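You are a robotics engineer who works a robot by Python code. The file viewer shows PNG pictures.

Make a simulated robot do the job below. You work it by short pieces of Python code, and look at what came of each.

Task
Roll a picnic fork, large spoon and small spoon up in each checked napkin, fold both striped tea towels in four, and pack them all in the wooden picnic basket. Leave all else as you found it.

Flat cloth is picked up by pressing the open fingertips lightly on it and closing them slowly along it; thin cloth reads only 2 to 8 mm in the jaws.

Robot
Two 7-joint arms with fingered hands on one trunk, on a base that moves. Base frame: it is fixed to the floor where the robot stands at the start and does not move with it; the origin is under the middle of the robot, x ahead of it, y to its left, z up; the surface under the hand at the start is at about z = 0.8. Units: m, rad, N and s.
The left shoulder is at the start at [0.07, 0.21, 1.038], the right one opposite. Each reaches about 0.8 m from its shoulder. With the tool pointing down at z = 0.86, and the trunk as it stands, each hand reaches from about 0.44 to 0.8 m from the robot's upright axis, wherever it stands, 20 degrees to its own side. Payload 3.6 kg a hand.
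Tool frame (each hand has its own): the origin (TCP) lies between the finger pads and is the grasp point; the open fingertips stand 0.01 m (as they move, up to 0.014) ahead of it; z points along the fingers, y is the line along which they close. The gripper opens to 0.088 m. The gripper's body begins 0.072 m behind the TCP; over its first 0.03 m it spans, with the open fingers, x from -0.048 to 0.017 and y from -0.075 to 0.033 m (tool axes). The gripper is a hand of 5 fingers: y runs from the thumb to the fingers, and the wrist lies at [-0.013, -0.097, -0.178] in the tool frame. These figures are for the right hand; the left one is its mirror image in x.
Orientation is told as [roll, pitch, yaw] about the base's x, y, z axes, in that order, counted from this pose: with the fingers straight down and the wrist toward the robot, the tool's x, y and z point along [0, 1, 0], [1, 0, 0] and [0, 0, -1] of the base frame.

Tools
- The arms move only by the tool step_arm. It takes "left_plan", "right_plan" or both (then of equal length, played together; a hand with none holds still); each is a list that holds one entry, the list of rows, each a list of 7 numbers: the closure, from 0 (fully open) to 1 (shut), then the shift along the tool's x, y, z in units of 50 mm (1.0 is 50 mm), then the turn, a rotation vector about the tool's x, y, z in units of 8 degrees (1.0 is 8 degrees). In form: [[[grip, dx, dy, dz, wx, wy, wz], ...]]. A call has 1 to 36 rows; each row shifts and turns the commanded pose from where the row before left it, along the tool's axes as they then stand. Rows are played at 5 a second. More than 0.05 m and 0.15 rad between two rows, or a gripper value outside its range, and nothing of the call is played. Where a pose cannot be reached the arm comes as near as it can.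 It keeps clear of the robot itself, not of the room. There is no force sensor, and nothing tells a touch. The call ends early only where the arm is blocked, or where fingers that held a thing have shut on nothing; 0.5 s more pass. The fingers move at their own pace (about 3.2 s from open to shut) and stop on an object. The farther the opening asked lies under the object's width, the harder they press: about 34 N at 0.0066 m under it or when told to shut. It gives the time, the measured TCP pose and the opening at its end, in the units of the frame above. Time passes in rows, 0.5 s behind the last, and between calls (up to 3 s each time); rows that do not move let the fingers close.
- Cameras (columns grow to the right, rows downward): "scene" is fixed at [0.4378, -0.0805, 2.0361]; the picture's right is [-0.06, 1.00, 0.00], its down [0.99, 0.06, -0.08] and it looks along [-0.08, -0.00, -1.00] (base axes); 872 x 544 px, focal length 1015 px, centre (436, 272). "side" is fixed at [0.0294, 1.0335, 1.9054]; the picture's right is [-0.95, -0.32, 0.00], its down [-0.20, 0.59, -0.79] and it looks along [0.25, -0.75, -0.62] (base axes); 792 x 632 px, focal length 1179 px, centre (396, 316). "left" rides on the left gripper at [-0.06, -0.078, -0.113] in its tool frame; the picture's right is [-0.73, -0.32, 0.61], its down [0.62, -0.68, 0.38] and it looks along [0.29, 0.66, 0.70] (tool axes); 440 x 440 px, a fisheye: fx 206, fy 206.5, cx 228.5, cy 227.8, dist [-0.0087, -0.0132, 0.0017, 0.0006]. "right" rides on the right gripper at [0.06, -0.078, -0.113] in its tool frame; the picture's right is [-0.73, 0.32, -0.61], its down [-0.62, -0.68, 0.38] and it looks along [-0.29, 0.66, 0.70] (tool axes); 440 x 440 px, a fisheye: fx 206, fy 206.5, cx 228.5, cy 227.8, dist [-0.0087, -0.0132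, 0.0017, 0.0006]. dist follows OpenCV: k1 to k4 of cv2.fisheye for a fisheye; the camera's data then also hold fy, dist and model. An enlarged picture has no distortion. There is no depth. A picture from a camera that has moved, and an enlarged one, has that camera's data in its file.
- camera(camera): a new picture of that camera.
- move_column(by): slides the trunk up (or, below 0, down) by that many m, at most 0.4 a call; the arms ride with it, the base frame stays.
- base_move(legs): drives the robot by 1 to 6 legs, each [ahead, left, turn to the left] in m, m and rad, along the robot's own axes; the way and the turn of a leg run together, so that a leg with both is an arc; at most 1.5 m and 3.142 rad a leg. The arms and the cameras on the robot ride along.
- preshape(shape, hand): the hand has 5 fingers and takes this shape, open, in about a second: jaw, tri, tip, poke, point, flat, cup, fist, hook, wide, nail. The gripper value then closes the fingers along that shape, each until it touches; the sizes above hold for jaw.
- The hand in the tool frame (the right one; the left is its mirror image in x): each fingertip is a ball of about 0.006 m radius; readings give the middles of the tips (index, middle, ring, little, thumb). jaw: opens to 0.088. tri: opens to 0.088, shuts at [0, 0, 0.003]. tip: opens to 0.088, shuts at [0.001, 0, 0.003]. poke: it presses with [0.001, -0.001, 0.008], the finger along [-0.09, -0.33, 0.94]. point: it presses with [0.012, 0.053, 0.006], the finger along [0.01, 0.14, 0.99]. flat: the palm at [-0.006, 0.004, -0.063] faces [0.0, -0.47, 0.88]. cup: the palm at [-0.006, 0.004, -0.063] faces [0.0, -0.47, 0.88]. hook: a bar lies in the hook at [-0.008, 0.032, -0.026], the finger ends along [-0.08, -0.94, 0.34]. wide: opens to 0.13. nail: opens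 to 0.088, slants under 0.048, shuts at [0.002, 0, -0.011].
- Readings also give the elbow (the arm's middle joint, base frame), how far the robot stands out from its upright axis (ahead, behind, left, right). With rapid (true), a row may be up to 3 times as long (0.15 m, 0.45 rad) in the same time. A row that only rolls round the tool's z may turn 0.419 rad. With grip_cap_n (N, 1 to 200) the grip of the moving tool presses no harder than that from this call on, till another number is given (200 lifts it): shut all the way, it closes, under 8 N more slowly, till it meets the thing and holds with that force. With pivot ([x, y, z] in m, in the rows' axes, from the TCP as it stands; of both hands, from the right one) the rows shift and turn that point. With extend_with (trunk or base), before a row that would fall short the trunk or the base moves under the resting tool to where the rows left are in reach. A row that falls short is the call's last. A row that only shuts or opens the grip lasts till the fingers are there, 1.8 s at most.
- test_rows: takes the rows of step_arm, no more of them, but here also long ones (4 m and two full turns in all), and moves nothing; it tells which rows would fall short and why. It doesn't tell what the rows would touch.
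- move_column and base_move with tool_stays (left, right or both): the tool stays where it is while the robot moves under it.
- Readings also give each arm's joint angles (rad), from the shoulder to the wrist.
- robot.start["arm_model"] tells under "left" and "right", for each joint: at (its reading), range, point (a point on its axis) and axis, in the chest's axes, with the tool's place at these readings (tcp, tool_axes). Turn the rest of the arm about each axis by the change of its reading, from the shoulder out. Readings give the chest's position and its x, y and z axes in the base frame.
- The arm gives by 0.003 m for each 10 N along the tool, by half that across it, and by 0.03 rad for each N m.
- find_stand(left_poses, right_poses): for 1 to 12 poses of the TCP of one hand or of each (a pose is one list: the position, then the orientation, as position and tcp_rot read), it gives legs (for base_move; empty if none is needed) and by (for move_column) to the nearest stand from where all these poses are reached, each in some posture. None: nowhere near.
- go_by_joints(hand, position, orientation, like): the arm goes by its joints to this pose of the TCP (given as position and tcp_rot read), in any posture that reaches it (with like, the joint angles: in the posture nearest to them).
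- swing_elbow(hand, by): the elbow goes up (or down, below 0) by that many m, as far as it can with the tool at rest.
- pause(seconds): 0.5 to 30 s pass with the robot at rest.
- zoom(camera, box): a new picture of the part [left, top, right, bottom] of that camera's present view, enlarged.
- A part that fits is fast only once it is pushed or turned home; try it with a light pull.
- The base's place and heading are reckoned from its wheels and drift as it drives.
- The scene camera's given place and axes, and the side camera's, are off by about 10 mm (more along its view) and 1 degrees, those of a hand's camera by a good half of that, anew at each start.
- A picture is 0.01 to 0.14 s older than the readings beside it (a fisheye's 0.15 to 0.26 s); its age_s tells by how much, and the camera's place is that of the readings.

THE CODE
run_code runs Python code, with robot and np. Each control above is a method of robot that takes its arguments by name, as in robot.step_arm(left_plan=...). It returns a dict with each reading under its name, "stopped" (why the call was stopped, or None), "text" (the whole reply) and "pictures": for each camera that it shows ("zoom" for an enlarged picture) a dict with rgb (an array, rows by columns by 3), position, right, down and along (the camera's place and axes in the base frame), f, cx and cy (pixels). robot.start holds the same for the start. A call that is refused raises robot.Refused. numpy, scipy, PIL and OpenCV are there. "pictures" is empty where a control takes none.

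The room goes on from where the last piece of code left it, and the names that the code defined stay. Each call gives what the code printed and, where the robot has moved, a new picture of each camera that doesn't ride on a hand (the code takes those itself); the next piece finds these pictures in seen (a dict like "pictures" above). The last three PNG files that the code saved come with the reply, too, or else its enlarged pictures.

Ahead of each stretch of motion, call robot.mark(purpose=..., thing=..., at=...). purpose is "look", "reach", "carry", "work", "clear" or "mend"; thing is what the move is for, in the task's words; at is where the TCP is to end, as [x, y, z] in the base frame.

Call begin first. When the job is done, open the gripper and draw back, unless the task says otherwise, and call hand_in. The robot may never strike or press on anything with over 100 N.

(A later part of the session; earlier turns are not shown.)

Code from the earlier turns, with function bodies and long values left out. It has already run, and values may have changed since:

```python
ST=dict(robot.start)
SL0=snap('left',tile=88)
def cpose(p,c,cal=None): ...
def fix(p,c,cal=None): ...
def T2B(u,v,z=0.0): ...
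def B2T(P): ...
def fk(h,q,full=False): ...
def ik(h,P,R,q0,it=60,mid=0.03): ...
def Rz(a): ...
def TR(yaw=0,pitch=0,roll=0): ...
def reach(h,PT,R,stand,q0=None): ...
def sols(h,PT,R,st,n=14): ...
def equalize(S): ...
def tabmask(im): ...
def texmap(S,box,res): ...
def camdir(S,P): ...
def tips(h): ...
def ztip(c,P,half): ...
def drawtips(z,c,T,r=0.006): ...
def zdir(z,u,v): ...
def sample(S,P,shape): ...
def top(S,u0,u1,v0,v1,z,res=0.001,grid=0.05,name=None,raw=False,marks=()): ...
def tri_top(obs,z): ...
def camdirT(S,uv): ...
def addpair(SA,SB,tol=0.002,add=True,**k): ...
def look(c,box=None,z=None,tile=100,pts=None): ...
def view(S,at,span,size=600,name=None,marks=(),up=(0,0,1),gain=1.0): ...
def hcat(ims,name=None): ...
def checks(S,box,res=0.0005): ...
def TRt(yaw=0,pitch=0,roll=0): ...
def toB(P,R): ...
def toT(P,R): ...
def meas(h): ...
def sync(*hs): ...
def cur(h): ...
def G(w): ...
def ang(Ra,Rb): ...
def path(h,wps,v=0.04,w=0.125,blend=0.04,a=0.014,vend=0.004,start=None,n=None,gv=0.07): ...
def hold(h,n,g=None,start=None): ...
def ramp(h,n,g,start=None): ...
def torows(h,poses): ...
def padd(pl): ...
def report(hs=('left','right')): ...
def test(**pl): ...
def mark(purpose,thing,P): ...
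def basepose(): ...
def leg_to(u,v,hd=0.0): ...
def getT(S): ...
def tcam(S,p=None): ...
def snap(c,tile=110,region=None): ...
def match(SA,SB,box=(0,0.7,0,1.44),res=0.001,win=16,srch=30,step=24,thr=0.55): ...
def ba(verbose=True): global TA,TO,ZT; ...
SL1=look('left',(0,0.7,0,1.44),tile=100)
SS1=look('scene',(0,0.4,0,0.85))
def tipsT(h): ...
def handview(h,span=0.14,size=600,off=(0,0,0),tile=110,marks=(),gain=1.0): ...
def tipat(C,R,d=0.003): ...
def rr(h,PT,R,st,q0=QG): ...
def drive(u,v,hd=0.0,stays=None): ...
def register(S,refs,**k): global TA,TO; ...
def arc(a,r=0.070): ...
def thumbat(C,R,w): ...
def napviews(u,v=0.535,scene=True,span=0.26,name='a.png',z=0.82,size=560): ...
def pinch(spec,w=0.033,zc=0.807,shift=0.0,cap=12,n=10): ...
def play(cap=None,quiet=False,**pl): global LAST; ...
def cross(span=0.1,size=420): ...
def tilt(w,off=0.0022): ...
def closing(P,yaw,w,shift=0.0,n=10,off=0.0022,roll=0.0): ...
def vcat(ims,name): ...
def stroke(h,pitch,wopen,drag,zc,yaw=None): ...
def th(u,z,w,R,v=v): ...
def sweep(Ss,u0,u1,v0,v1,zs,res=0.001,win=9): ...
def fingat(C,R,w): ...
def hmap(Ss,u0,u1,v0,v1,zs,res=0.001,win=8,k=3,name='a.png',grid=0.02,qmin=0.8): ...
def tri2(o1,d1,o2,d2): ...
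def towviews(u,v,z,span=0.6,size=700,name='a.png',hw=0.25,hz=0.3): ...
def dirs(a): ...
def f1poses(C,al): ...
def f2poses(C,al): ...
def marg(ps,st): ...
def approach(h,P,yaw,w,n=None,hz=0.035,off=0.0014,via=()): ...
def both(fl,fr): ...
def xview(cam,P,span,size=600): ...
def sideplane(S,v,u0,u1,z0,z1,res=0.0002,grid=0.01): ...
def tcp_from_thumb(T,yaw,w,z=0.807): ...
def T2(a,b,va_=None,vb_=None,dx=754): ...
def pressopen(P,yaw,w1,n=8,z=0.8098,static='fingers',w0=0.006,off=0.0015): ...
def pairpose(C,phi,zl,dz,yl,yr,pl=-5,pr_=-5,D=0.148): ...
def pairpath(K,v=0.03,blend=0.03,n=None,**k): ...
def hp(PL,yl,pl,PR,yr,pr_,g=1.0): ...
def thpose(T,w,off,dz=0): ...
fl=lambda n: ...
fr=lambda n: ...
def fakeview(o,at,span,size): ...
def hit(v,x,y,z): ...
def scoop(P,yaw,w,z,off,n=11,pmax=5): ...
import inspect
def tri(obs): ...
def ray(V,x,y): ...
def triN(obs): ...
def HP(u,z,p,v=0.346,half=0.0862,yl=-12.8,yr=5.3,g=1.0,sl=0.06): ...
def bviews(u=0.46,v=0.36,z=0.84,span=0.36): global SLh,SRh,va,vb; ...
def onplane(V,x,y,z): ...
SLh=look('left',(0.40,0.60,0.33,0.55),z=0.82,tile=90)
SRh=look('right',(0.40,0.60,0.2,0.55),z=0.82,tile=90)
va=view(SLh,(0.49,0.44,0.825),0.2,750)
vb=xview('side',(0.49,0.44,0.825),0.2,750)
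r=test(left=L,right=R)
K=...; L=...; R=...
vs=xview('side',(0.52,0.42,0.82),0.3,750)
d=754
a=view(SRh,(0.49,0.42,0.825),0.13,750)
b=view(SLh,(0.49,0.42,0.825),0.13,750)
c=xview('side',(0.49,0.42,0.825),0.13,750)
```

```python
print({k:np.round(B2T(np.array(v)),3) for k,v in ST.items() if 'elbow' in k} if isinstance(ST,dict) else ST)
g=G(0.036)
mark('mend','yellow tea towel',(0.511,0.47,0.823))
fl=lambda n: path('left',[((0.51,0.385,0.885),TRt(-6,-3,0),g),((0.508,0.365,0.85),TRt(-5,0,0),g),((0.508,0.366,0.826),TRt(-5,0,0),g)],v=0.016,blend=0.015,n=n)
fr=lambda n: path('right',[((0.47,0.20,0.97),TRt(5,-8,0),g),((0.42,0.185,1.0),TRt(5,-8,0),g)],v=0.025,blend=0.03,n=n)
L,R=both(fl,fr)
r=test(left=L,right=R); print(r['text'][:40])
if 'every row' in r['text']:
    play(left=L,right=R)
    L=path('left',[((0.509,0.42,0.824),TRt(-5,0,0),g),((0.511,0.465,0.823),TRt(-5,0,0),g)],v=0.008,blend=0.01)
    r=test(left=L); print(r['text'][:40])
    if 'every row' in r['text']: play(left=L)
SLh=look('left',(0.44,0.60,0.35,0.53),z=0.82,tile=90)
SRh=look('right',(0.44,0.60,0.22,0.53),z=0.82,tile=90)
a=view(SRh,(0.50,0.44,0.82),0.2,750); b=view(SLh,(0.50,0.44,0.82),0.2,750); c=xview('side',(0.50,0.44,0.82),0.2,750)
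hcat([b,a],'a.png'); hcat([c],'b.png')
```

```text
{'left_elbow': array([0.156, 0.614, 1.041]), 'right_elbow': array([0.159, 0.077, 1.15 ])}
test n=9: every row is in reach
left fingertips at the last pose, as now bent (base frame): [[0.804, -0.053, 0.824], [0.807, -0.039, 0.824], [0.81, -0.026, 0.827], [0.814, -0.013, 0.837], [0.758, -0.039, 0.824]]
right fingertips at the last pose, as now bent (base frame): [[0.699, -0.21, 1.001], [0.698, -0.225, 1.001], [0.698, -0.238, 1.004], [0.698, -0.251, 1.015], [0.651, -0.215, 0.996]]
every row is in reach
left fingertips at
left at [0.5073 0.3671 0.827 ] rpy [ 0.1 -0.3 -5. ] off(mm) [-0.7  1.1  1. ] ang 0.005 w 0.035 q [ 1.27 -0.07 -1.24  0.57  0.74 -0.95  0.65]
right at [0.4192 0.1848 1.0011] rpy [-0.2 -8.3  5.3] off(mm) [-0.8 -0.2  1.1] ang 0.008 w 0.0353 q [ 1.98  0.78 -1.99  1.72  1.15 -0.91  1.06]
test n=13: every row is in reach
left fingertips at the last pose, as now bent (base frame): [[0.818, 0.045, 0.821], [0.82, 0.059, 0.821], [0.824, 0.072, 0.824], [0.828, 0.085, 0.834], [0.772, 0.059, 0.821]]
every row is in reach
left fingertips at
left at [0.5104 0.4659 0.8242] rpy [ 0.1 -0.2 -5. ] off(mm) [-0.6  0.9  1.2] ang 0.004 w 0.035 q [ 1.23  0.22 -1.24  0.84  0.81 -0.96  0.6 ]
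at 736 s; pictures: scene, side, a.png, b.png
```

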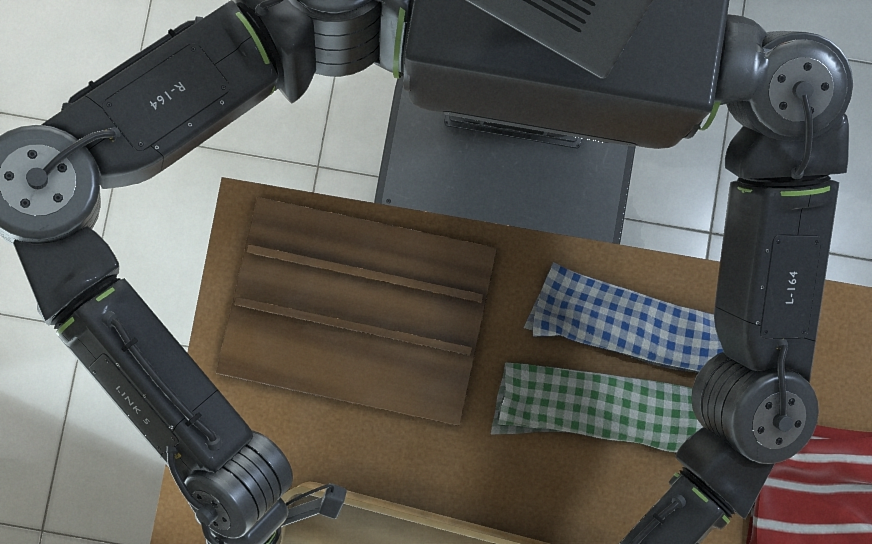

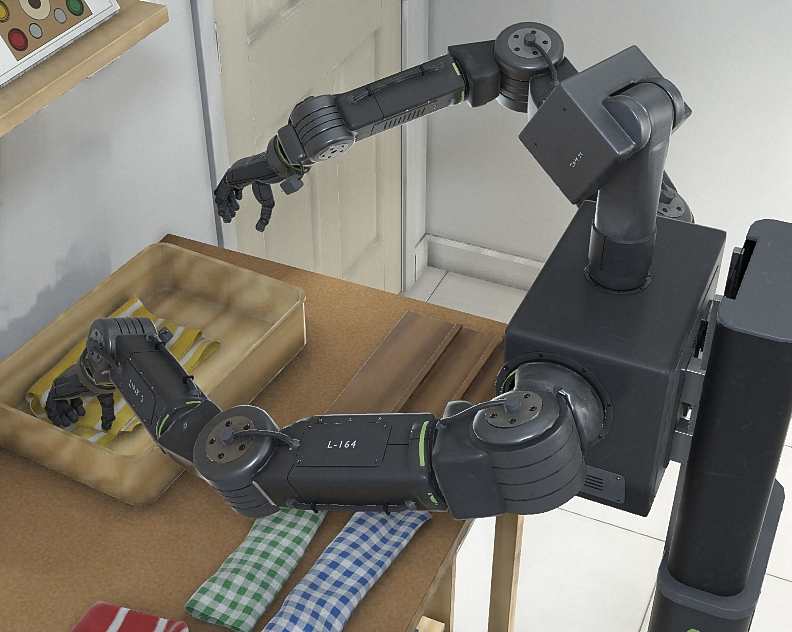

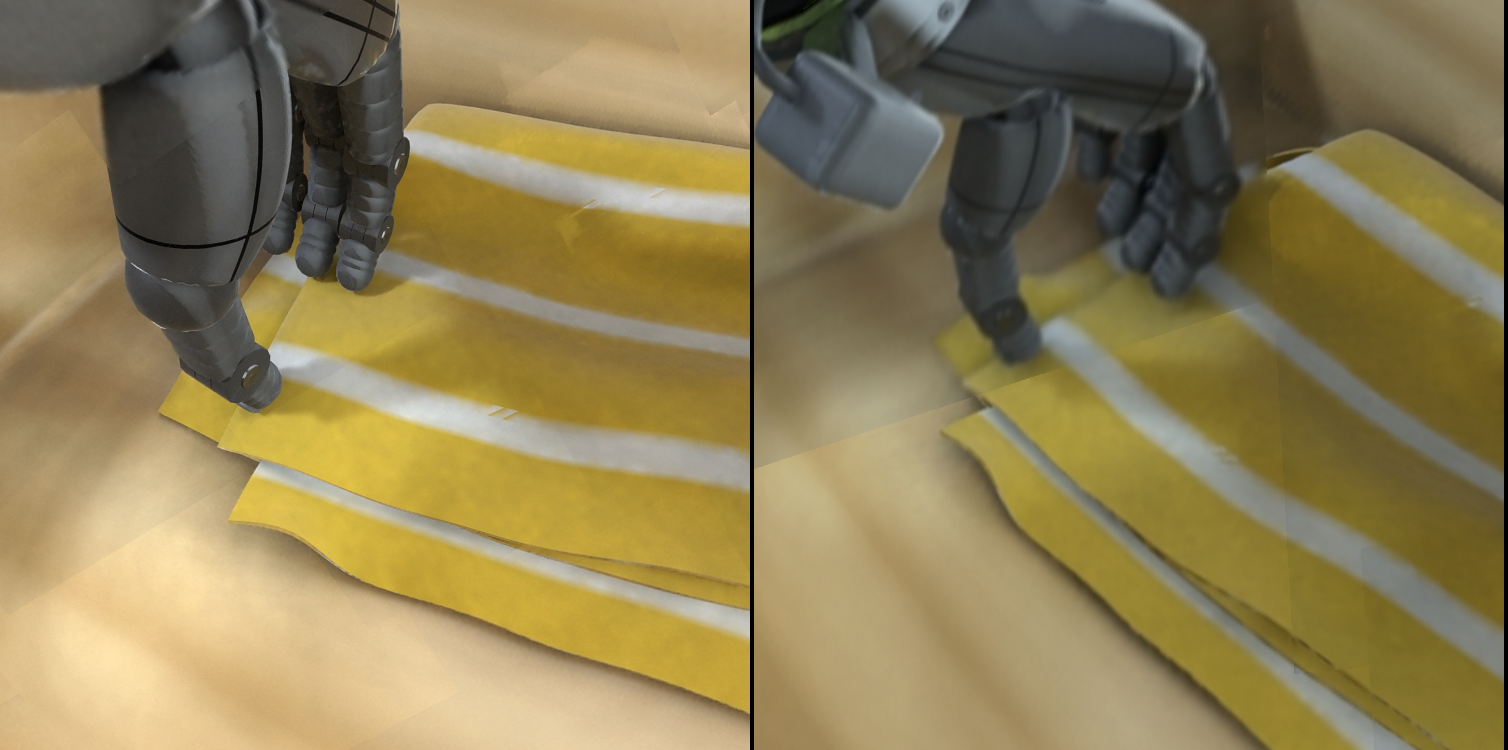

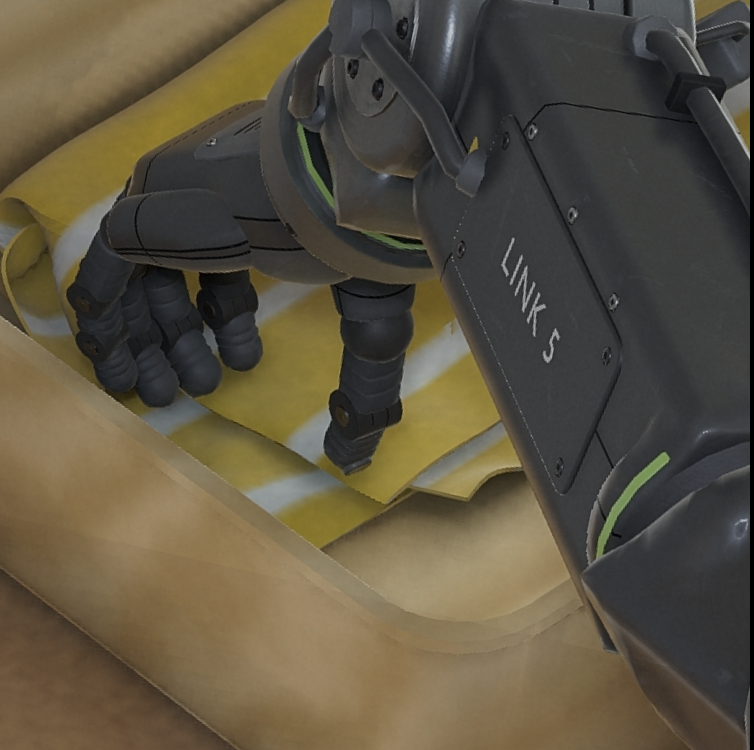

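```python
g=G(0.05)
mark('clear','yellow tea towel',(0.44,0.455,0.96))
fl=lambda n: path('left',[((0.508,0.467,0.86),TRt(-5,0,0),G(0.036)),((0.49,0.463,0.93),TRt(-6,-2,0),g),((0.44,0.458,0.96),TRt(-8,-3,0),g)],v=0.025,blend=0.03,n=n)
fr=lambda n: path('right',[((0.44,0.272,0.96),TRt(8,-3,0),g)],v=0.02,blend=0.03,n=n)
L,R=both(fl,fr)
r=test(left=L,right=R); print(r['text'][:40])
if 'every row' in r['text']:
    play(left=L,right=R)
    SYl=look('left',(0.40,0.63,0.2,0.53),z=0.815,tile=110)
    top(SYl,0.33,0.66,0.15,0.57,0.815,0.0005,0.02,'b.png')
    mark('reach','red tea towel',(0.29,0.835,0.96))
    drive(-0.36,0.835,0.0)
    S=look('right',(0.0,0.4,0.45,1.0),tile=130)
    register(S,[SL1,SL0,SS1],srch=15); sync(); print(basepose()); report()
    SLh=look('left',(0.12,0.36,0.67,1.0),z=0.81,tile=110)
    SRh=look('right',(0.12,0.36,0.67,1.0),z=0.81,tile=110)
    top(SLh,0.11,0.38,0.67,1.0,0.808,0.0004,0.01,'a.png')
    top(SRh,0.11,0.38,0.67,1.0,0.808,0.0004,0.01,'c.png')
```

```text
test n=8: every row is in reach
left fingertips at the last pose, as now bent (base frame): [[0.746, 0.044, 0.959], [0.749, 0.058, 0.959], [0.753, 0.071, 0.962], [0.757, 0.084, 0.972], [0.7, 0.061, 0.957]]
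right fingertips at the last pose, as now bent (base frame): [[0.728, -0.125, 0.959], [0.728, -0.14, 0.959], [0.728, -0.153, 0.962], [0.73, -0.166, 0.972], [0.68, -0.131, 0.958]]
every row is in reach
left fingertips at
left at [0.4391 0.4589 0.961 ] rpy [ 0.1 -3.  -8.1] off(mm) [-0.9  0.9  1. ] ang 0.002 w 0.0487 q [ 1.42  0.5  -1.31  1.48  0.91 -1.26  0.84]
right at [0.4393 0.2718 0.9613] rpy [-0.1 -3.1  8. ] off(mm) [-0.7 -0.2  1.3] ang 0.003 w 0.0487 q [ 1.87  0.5  -1.98  1.5   1.24 -0.9   1.06]
drive None [-0.3493  0.8441  0.0058] 742.5
right left 98 96 shift [ 0.0014 -0.0028] sd [0.0015 0.0014] score 0.77
right left 80 78 shift [ 0.0004 -0.0029] sd [0.0012 0.0012] score 0.76
right scene 28 25 shift [-0.0017 -0.0045] sd [0.0002 0.0002] score 0.73
registered: shift [ 0.0006 -0.003 ] turn -0.0040 n 199
[-0.3482  0.8439  0.0018]
left at [0.2941 0.9293 0.9613] rpy [ 0.1 -3.  -8.4] off(mm) [0. 0. 0.] ang 0.000 w 0.0487 q [ 1.42  0.5  -1.31  1.48  0.91 -1.26  0.84]
right at [0.2931 0.7423 0.9615] rpy [-0.2 -3.1  7.7] off(mm) [0. 0. 0.] ang 0.000 w 0.0487 q [ 1.87  0.5  -1.98  1.5   1.24 -0.9   1.06]
at 742 s; pictures: scene, side, b.png, a.png, c.png
```

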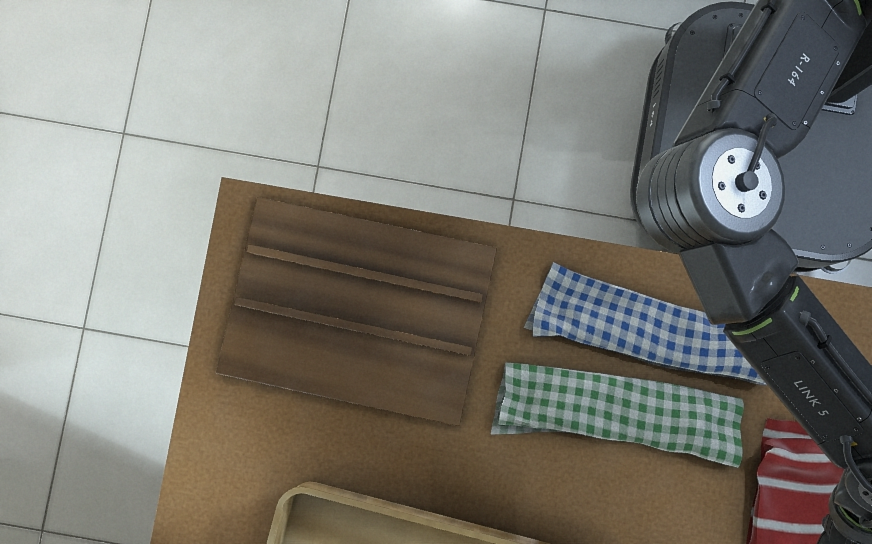

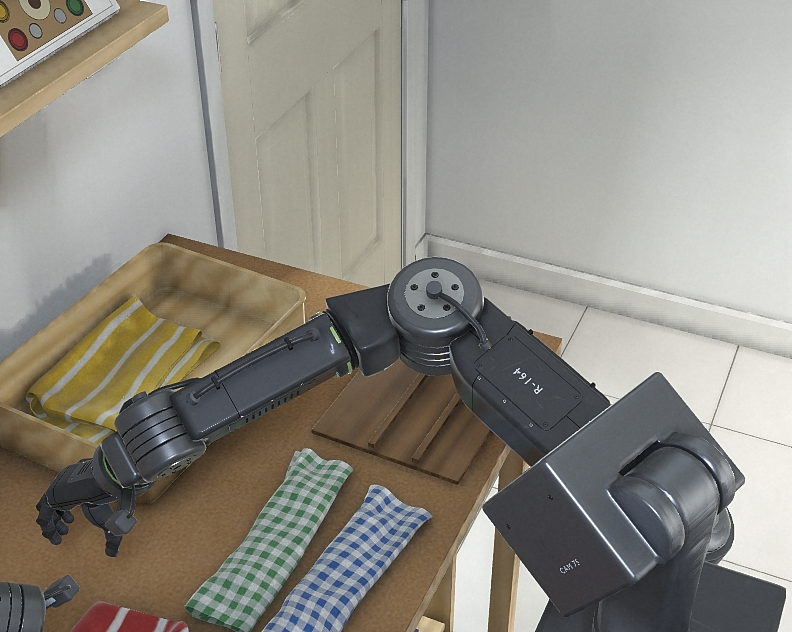

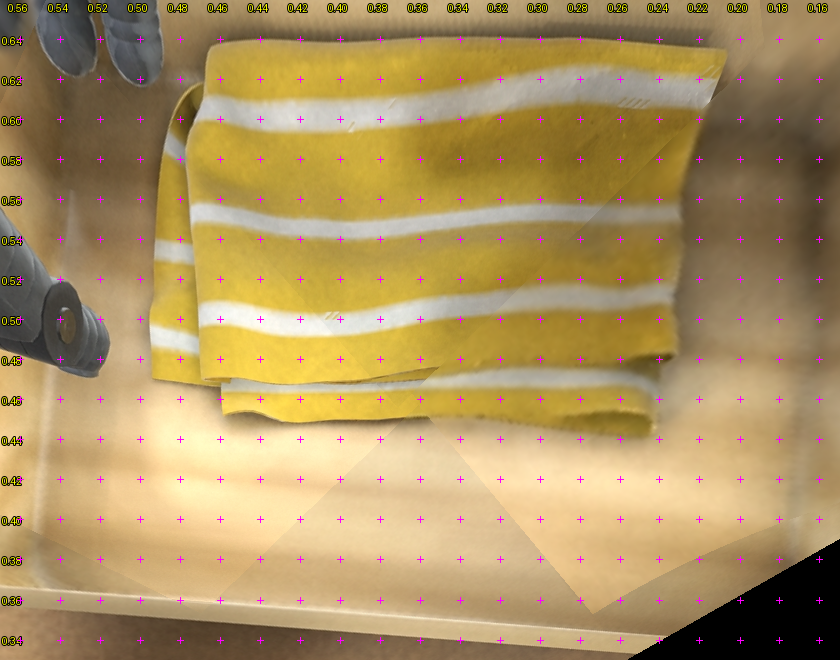

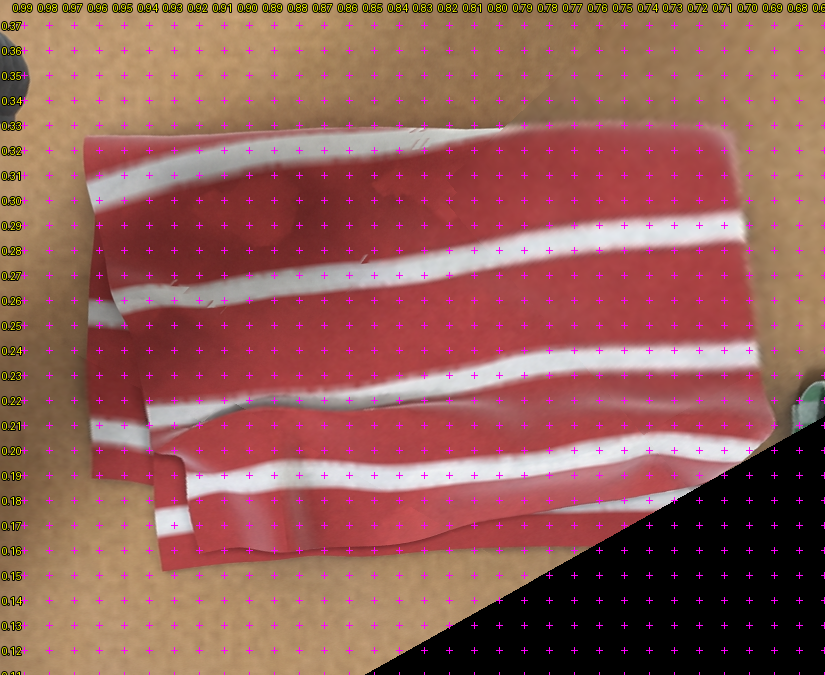

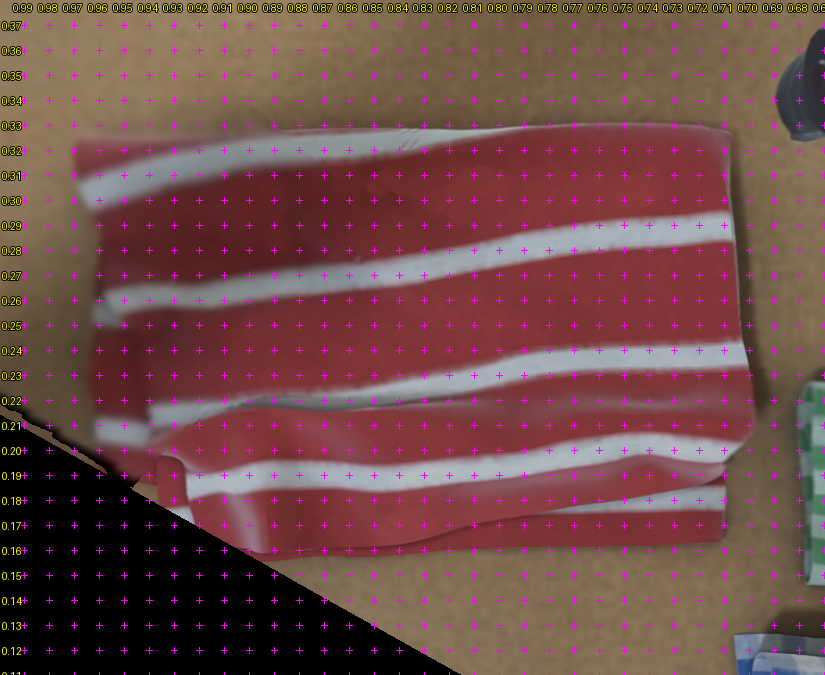

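```python
w=0.05
PL=tcp_from_thumb((0.284,0.925),-3,w,0.8115); PR=tcp_from_thumb((0.298,0.729),3,w,0.8115)
print(PL,PR)
sc=scoop(PL,-3,w,0.8094,-0.002); print(len(sc),type(sc[0]))
for s in sc: print(np.round(s[0],4),round(s[2],3), np.round(s[1][:,2],3))
va=view(SLh,(0.29,0.92,0.815),0.14,750); vb=view(SRh,(0.29,0.74,0.815),0.14,750); hcat([va,vb],'a.png')
hmap([SLh,SRh],0.14,0.35,0.69,0.98,np.arange(0.80,0.84,0.001),name='b.png')
```

```text
[0.315  0.9234 0.8115] [0.329  0.7306 0.8115]
14 <class 'tuple'>
[0.315  0.9234 0.8094] 0.432 [-0.031  0.002 -1.   ]
[0.3131 0.9235 0.8094] 0.477 [-0.033  0.002 -0.999]
[0.3113 0.9236 0.8094] 0.523 [-0.035  0.002 -0.999]
[0.3094 0.9237 0.8094] 0.568 [-0.038  0.002 -0.999]
[0.3076 0.9238 0.8094] 0.614 [-0.041  0.002 -0.999]
[0.3058 0.9239 0.8094] 0.659 [-0.044  0.002 -0.999]
[0.3039 0.924  0.8094] 0.705 [-0.049  0.003 -0.999]
[0.3021 0.9241 0.8094] 0.75 [-0.054  0.003 -0.999]
[0.3003 0.9241 0.8094] 0.795 [-0.061  0.003 -0.998]
[0.2984 0.9242 0.8094] 0.841 [-0.069  0.004 -0.998]
[0.2966 0.9243 0.8094] 0.886 [-0.08   0.004 -0.997]
[0.2947 0.9244 0.8094] 0.932 [-0.087  0.005 -0.996]
[0.2947 0.9244 0.8094] 1.0 [-0.087  0.005 -0.996]
[0.2947 0.9244 0.8094] 1.0 [-0.087  0.005 -0.996]
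at 742 s; pictures: a.png, b.png
```

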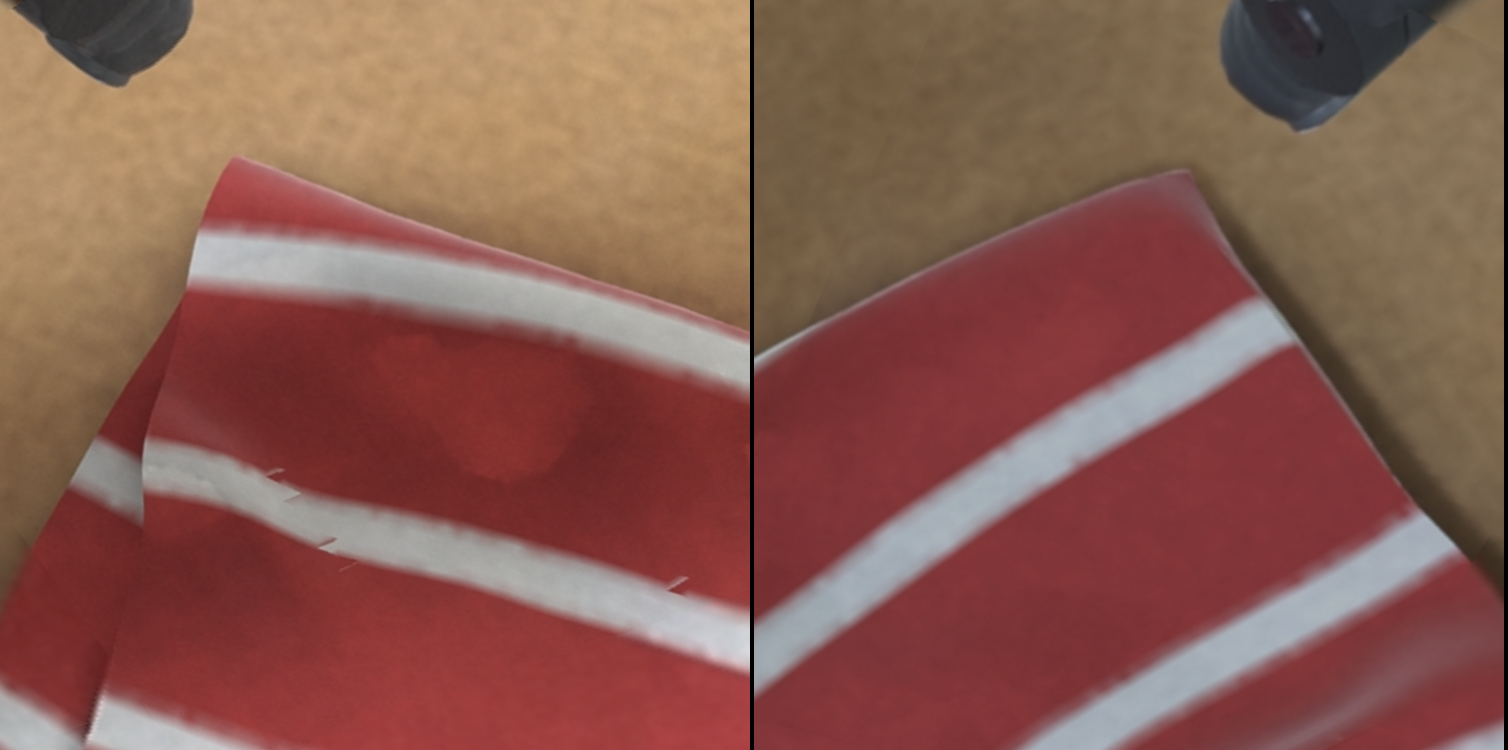

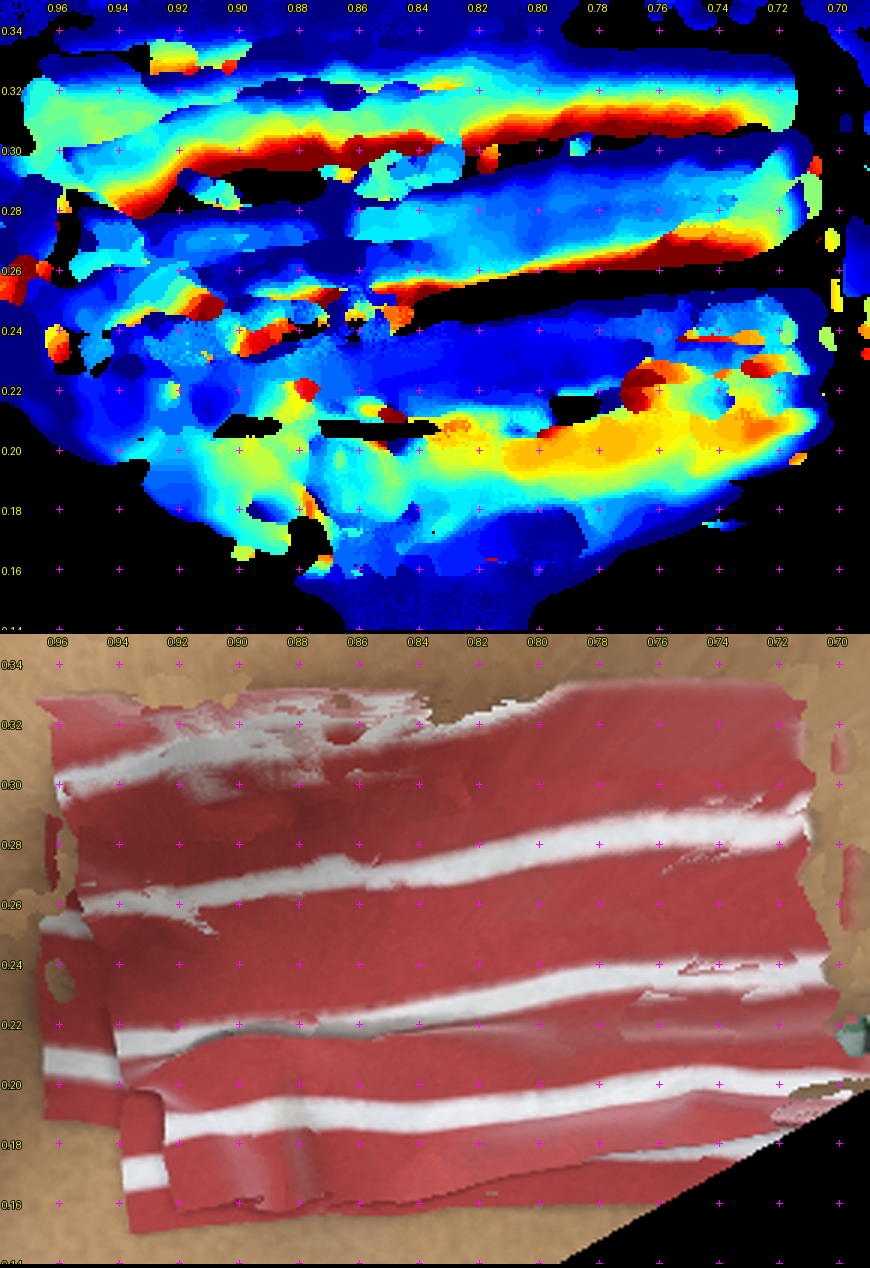

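```python
w=0.046; off=-0.002; z=0.8094
PL=tcp_from_thumb((0.284,0.924),-3,w,z); PR=tcp_from_thumb((0.296,0.731),3,w,z)
mark('reach','red tea towel',PL)
L,R=both(lambda n: approach('left',PL,-3,w,n=n,off=off),lambda n: approach('right',PR,3,w,n=n,off=off))
L=list(L)+scoop(PL,-3,w,z,off); R=list(R)+scoop(PR,3,w,z,off)
r=test(left=L,right=R); print(len(L),r['text'][:40])
if 'every row' in r['text']:
    play(left=L,right=R,cap=14)
    mark('carry','red tea towel',(0.29,0.83,0.85))
    pl=cur('left')[0]; pr=cur('right')[0]
    K=[hp(pl+[-0.002,0,0.015],-3,4,pr+[-0.002,0,0.015],3,4),hp(pl+[-0.012,0,0.042],-3,2,pr+[-0.012,0,0.042],3,2)]
    L,R=pairpath(K,v=0.01,blend=0.01)
    play(left=L,right=R)
a=handview('left',0.14,600)[0]; b=handview('right',0.14,600)[0]
hcat([a,b],'a.png')
```

```text
test n=23: every row is in reach
left fingertips at the last pose, as now bent (base frame): [[0.657, 0.526, 0.803], [0.66, 0.541, 0.803], [0.662, 0.553, 0.806], [0.667, 0.566, 0.816], [0.597, 0.54, 0.809]]
right fingertips at the last pose, as now bent (base frame): [[0.65, 0.347, 0.803], [0.65, 0.333, 0.803], [0.65, 0.318, 0.806], [0.652, 0.306, 0.816], [0.589, 0.345, 0.809]]
23 every row is in reach
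left fingertips at
left at [0.2956 0.9228 0.8121] rpy [-0.1  4.6 -3.2] off(mm) [ 1.  -0.7  2.7] ang 0.008 w 0.0101 q [ 1.23  0.38 -1.4   1.23  0.82 -1.12  0.9 ]
right at [0.3071 0.7312 0.8113] rpy [-0.   4.7  3.1] off(mm) [ 0.5 -0.3  1.9] ang 0.005 w 0.0112 q [ 1.57  0.36 -2.02  1.18  1.22 -0.79  1.03]
left at [0.2821 0.9227 0.851 ] rpy [-0.   2.3 -3. ] off(mm) [-0.5 -0.8 -0.4] ang 0.005 w 0.0056 q [ 1.26  0.44 -1.37  1.41  0.79 -1.21  0.97]
right at [0.2945 0.7309 0.851 ] rpy [0.3 2.3 3.1] off(mm) [-0.1 -0.6 -0.4] ang 0.007 w 0.0098 q [ 1.68  0.44 -2.04  1.37  1.17 -0.83  1.14]
at 750 s; pictures: scene, side, a.png
```

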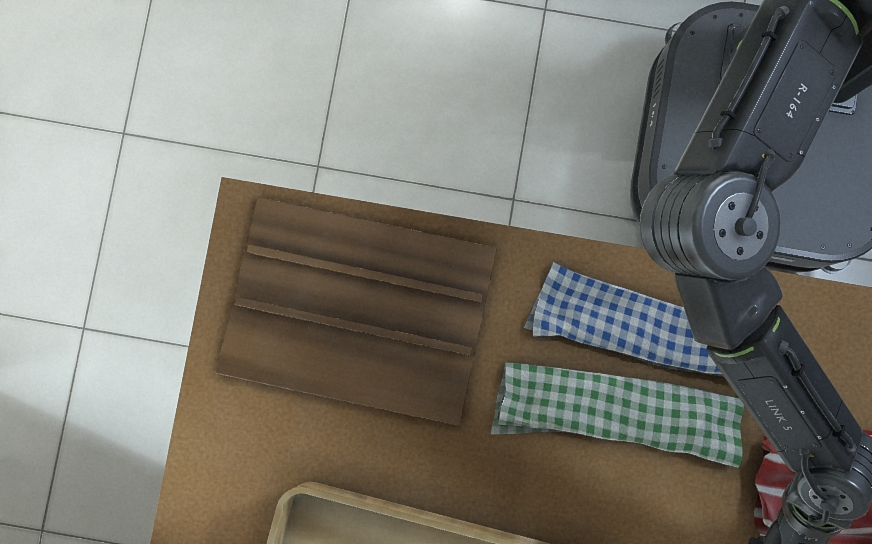

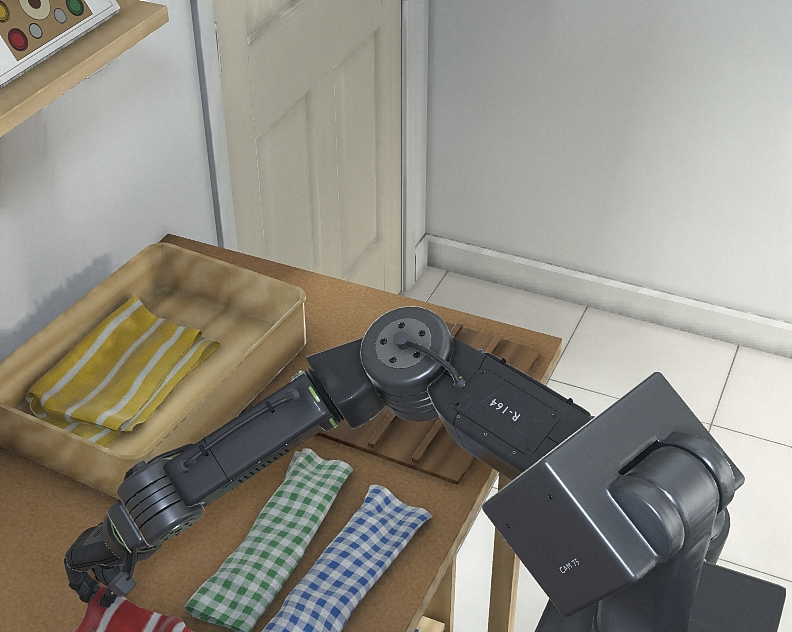

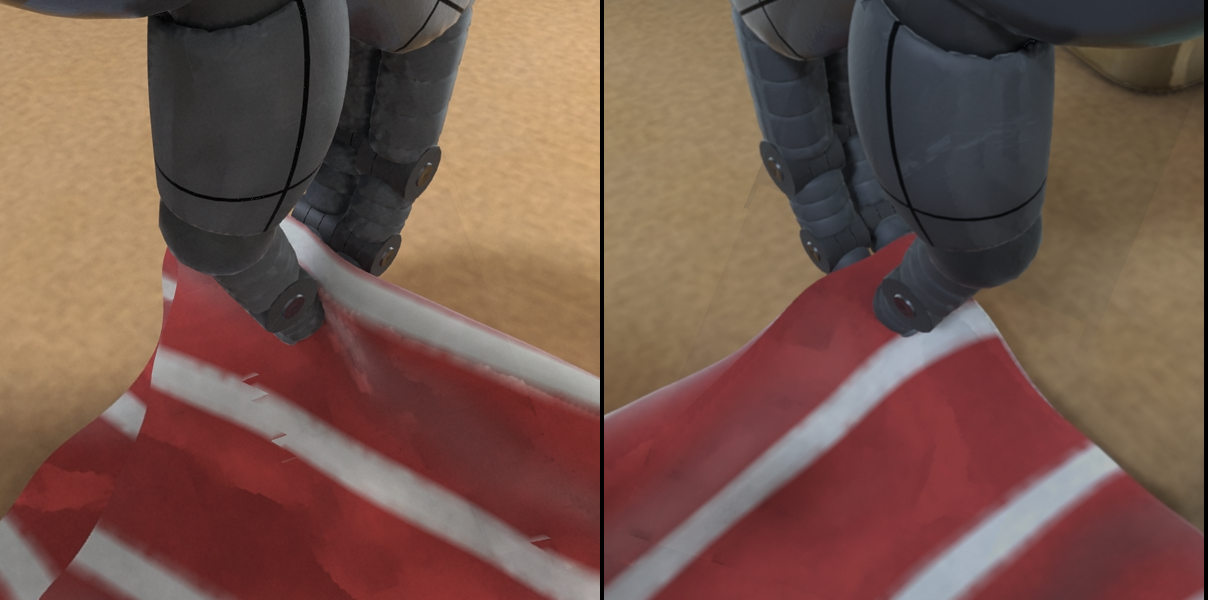

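```python
mark('carry','red tea towel',(0.28,0.83,1.01))
def HR(u,v,z,p,half=0.0962,sl=0.0,yl=-5,yr=3,g=1.0):
    return hp((u+sl*half,v+half,z),yl,p,(u-sl*half,v-half,z),yr,p,g)
K=[HR(0.268,0.827,0.91,0,sl=-0.03),HR(0.268,0.827,0.97,-2,sl=0.02),HR(0.283,0.827,1.01,-4,sl=0.06,yl=-7,yr=0)]
L,R=pairpath(K,v=0.018,blend=0.02)
r=test(left=L,right=R); print(len(L),r['text'][:40])
if 'every row' in r['text']: play(left=L,right=R)
SLh=look('left',(0.15,0.38,0.68,0.98),z=0.9,tile=130)
SRh=look('right',(0.15,0.38,0.68,0.98),z=0.9,tile=130)
va=view(SLh,(0.27,0.85,0.91),0.33,750); vb=view(SRh,(0.27,0.82,0.91),0.33,750)
hcat([va,vb],'a.png')
```

```text
test n=13: every row is in reach
left fingertips at the last pose, as now bent (base frame): [[0.631, 0.528, 1.006], [0.633, 0.542, 1.006], [0.631, 0.558, 1.009], [0.634, 0.569, 1.02], [0.618, 0.535, 1.009]]
right fingertips at the last pose, as now bent (base frame): [[0.603, 0.349, 1.007], [0.601, 0.335, 1.007], [0.596, 0.322, 1.009], [0.594, 0.309, 1.02], [0.59, 0.348, 1.011]]
13 every row is in reach
left fingertips at
left at [0.2881 0.9228 1.0096] rpy [ 0.1 -4.  -6.9] off(mm) [-0.6 -0.4 -0.4] ang 0.003 w 0.0045 q [ 1.67  0.51 -1.53  1.51  1.08 -1.22  0.96]
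right at [0.2775 0.7302 1.0097] rpy [-0.1 -4.   0.1] off(mm) [ 0.2 -0.6 -0.3] ang 0.003 w 0.0092 q [ 1.97  0.54 -1.95  1.59  1.24 -1.05  1.19]
at 754 s; pictures: scene, side, a.png
```

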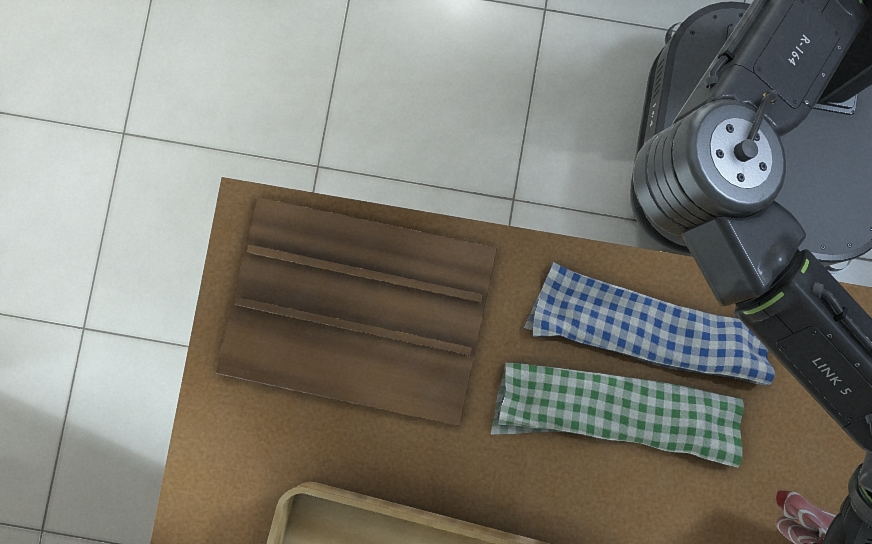

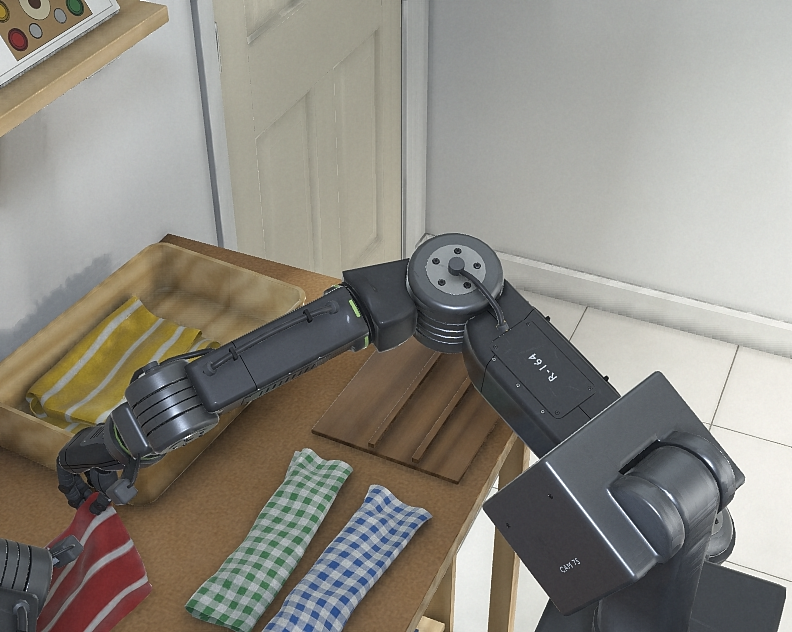

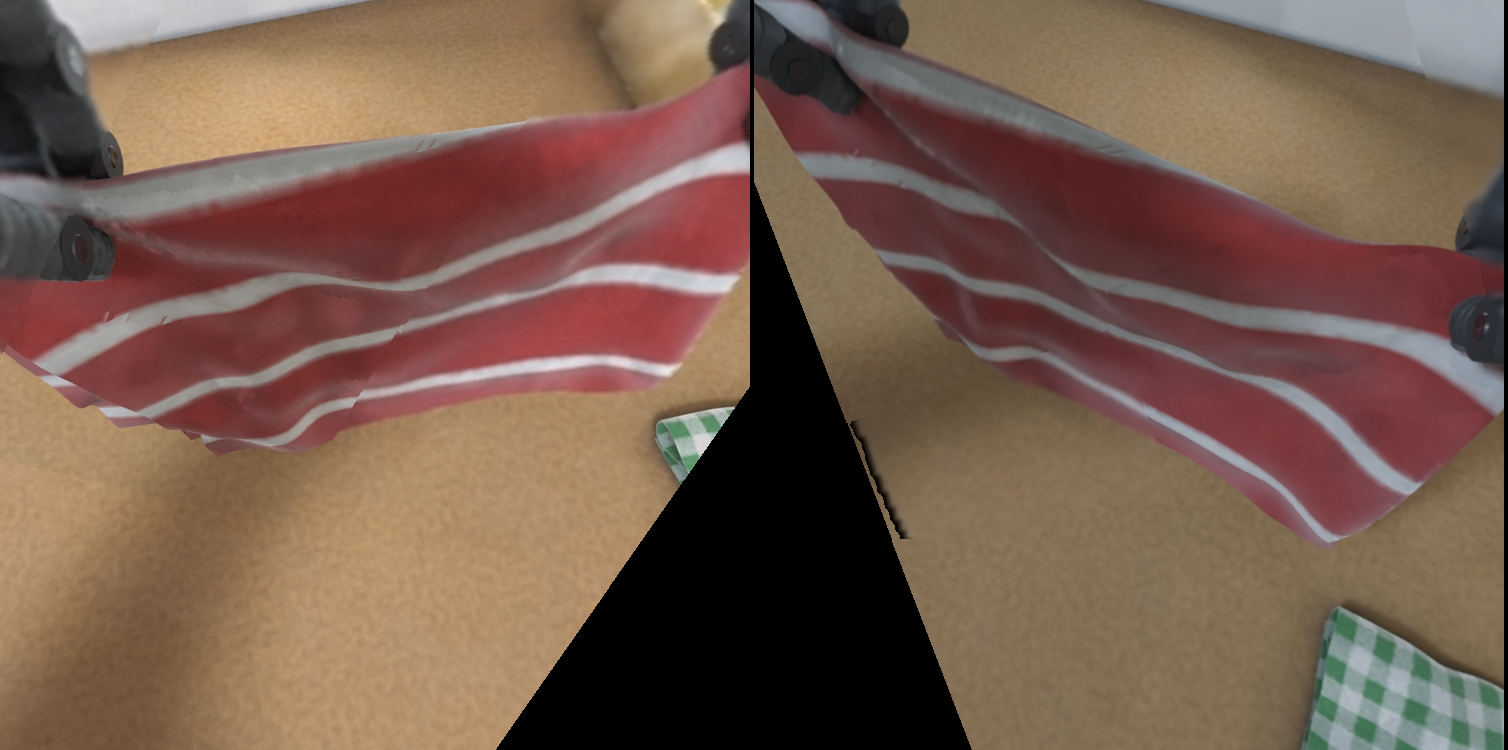

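```python
mark('carry','red tea towel',(0.42,0.35,1.01))
drive(-0.345,0.367,0.0)
drive(-0.21,0.365,0.0); sync()
S=look('right',(0.0,0.33,0.05,0.45),tile=130)
try: register(S,[SL1,SL0,SS1],srch=15)
except Exception as e: print('reg',e)
sync(); print(basepose()); report()
bviews(0.40,0.35,0.9,0.36)
vs=xview('side',(0.42,0.42,0.9),0.4,750); hcat([vs],'b.png')
```

```text
drive None [-0.3569  0.3666 -0.0062] 757.7
drive None [-0.2103  0.3658  0.0008] 760.0
right left 46 46 shift [ 0.0031 -0.0019] sd [0.0003 0.0002] score 0.75
right left 16 16 shift [ 0.0017 -0.0012] sd [0.0002 0.0001] score 0.74
right scene 43 43 shift [ 0.0023 -0.0021] sd [0.0005 0.0002] score 0.74
registered: shift [ 0.0026 -0.0019] turn 0.0026 n 105
[-0.2082  0.3626  0.0035]
left at [0.433  0.447  1.0099] rpy [ 0.1 -4.1 -6.6] off(mm) [0. 0. 0.] ang 0.000 w 0.0045 q [ 1.67  0.51 -1.53  1.51  1.08 -1.22  0.96]
right at [0.4227 0.2545 1.0104] rpy [ 0.1 -3.9  0.4] off(mm) [0. 0. 0.] ang 0.000 w 0.0092 q [ 1.97  0.54 -1.95  1.59  1.25 -1.05  1.19]
at 763 s; pictures: scene, side, a.png, b.png
```

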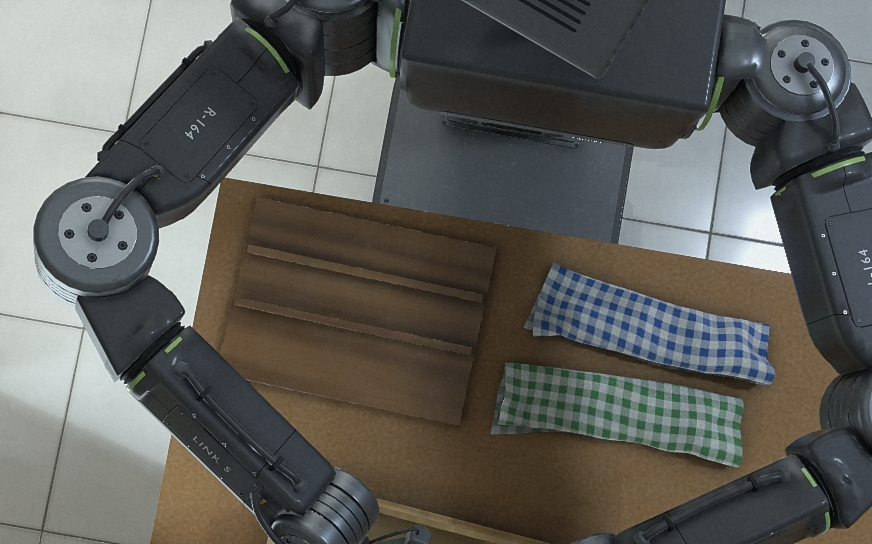

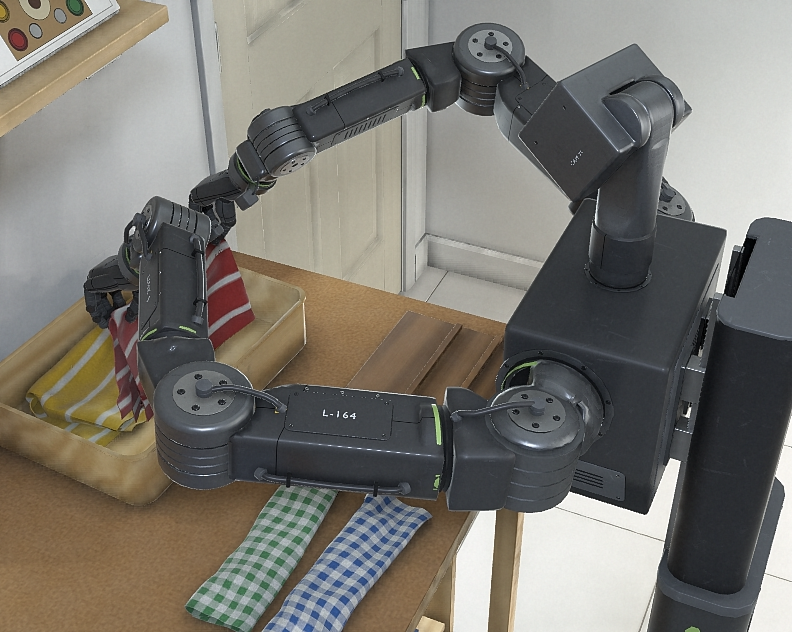

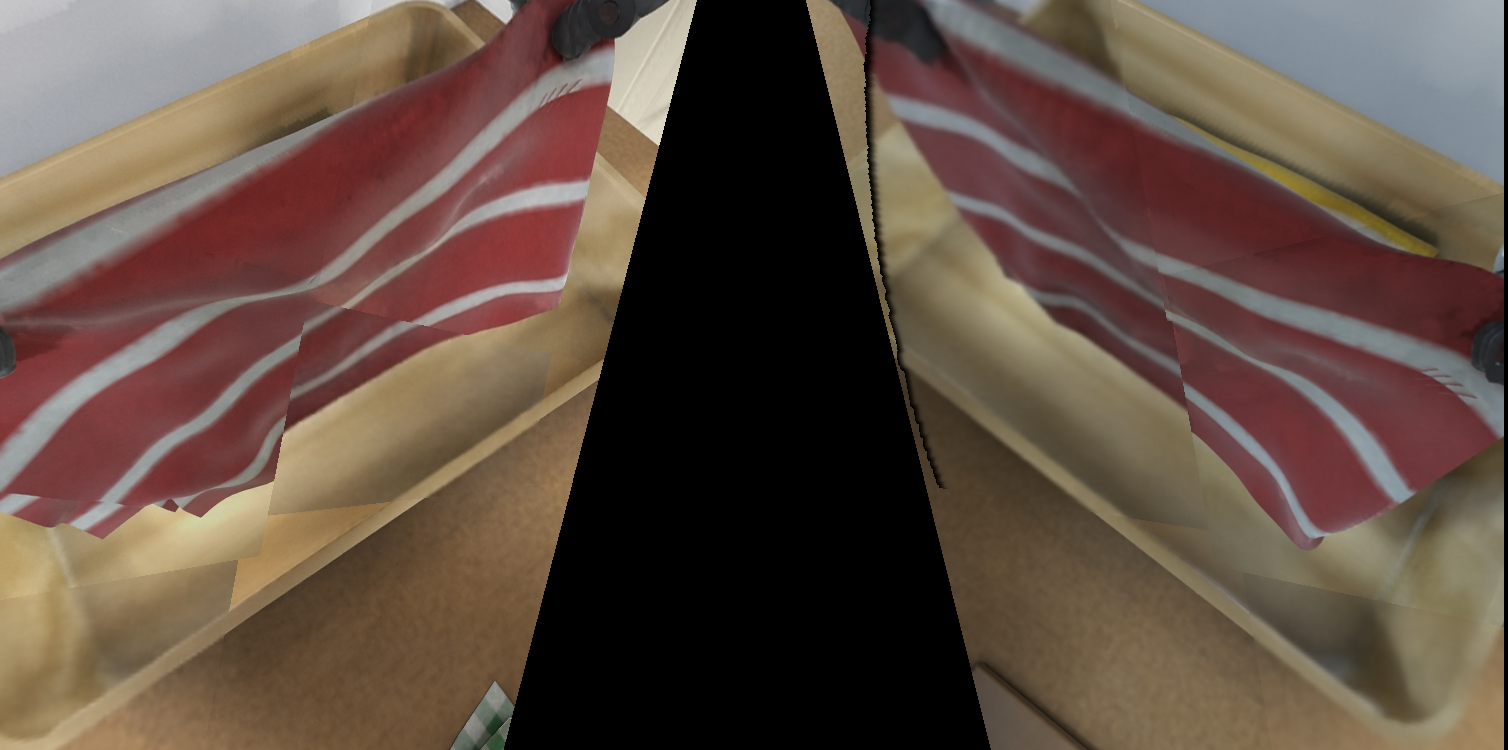

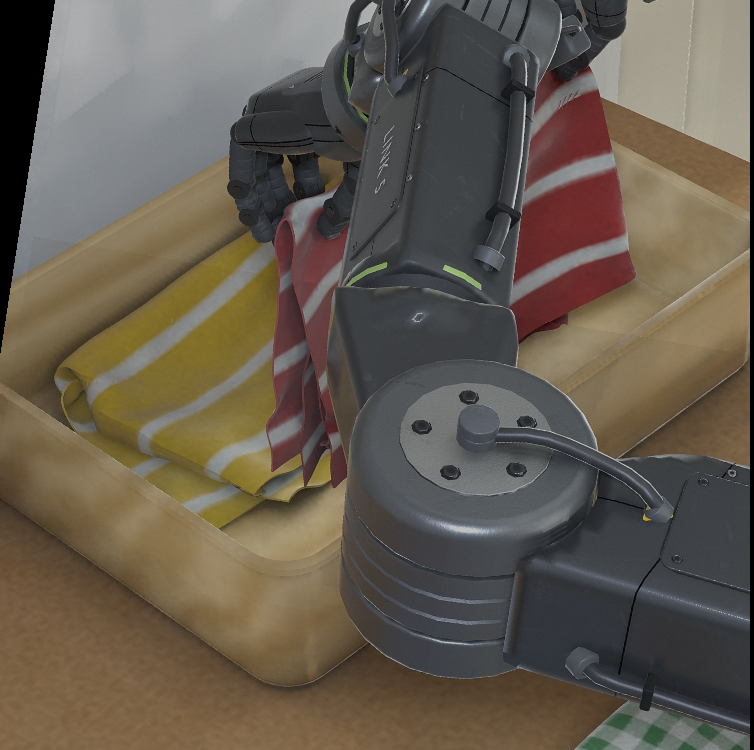

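```python
SLh=look('left',(0.33,0.5,0.2,0.5),z=0.87,tile=130)
SRh=look('right',(0.33,0.5,0.2,0.5),z=0.87,tile=130)
va=view(SLh,(0.42,0.37,0.88),0.3,750); vb=view(SRh,(0.42,0.35,0.88),0.3,750); hcat([va,vb],'a.png')
vs=xview('side',(0.42,0.38,0.88),0.3,750); hcat([vs],'b.png')
```

```text
at 764 s; pictures: a.png, b.png
```

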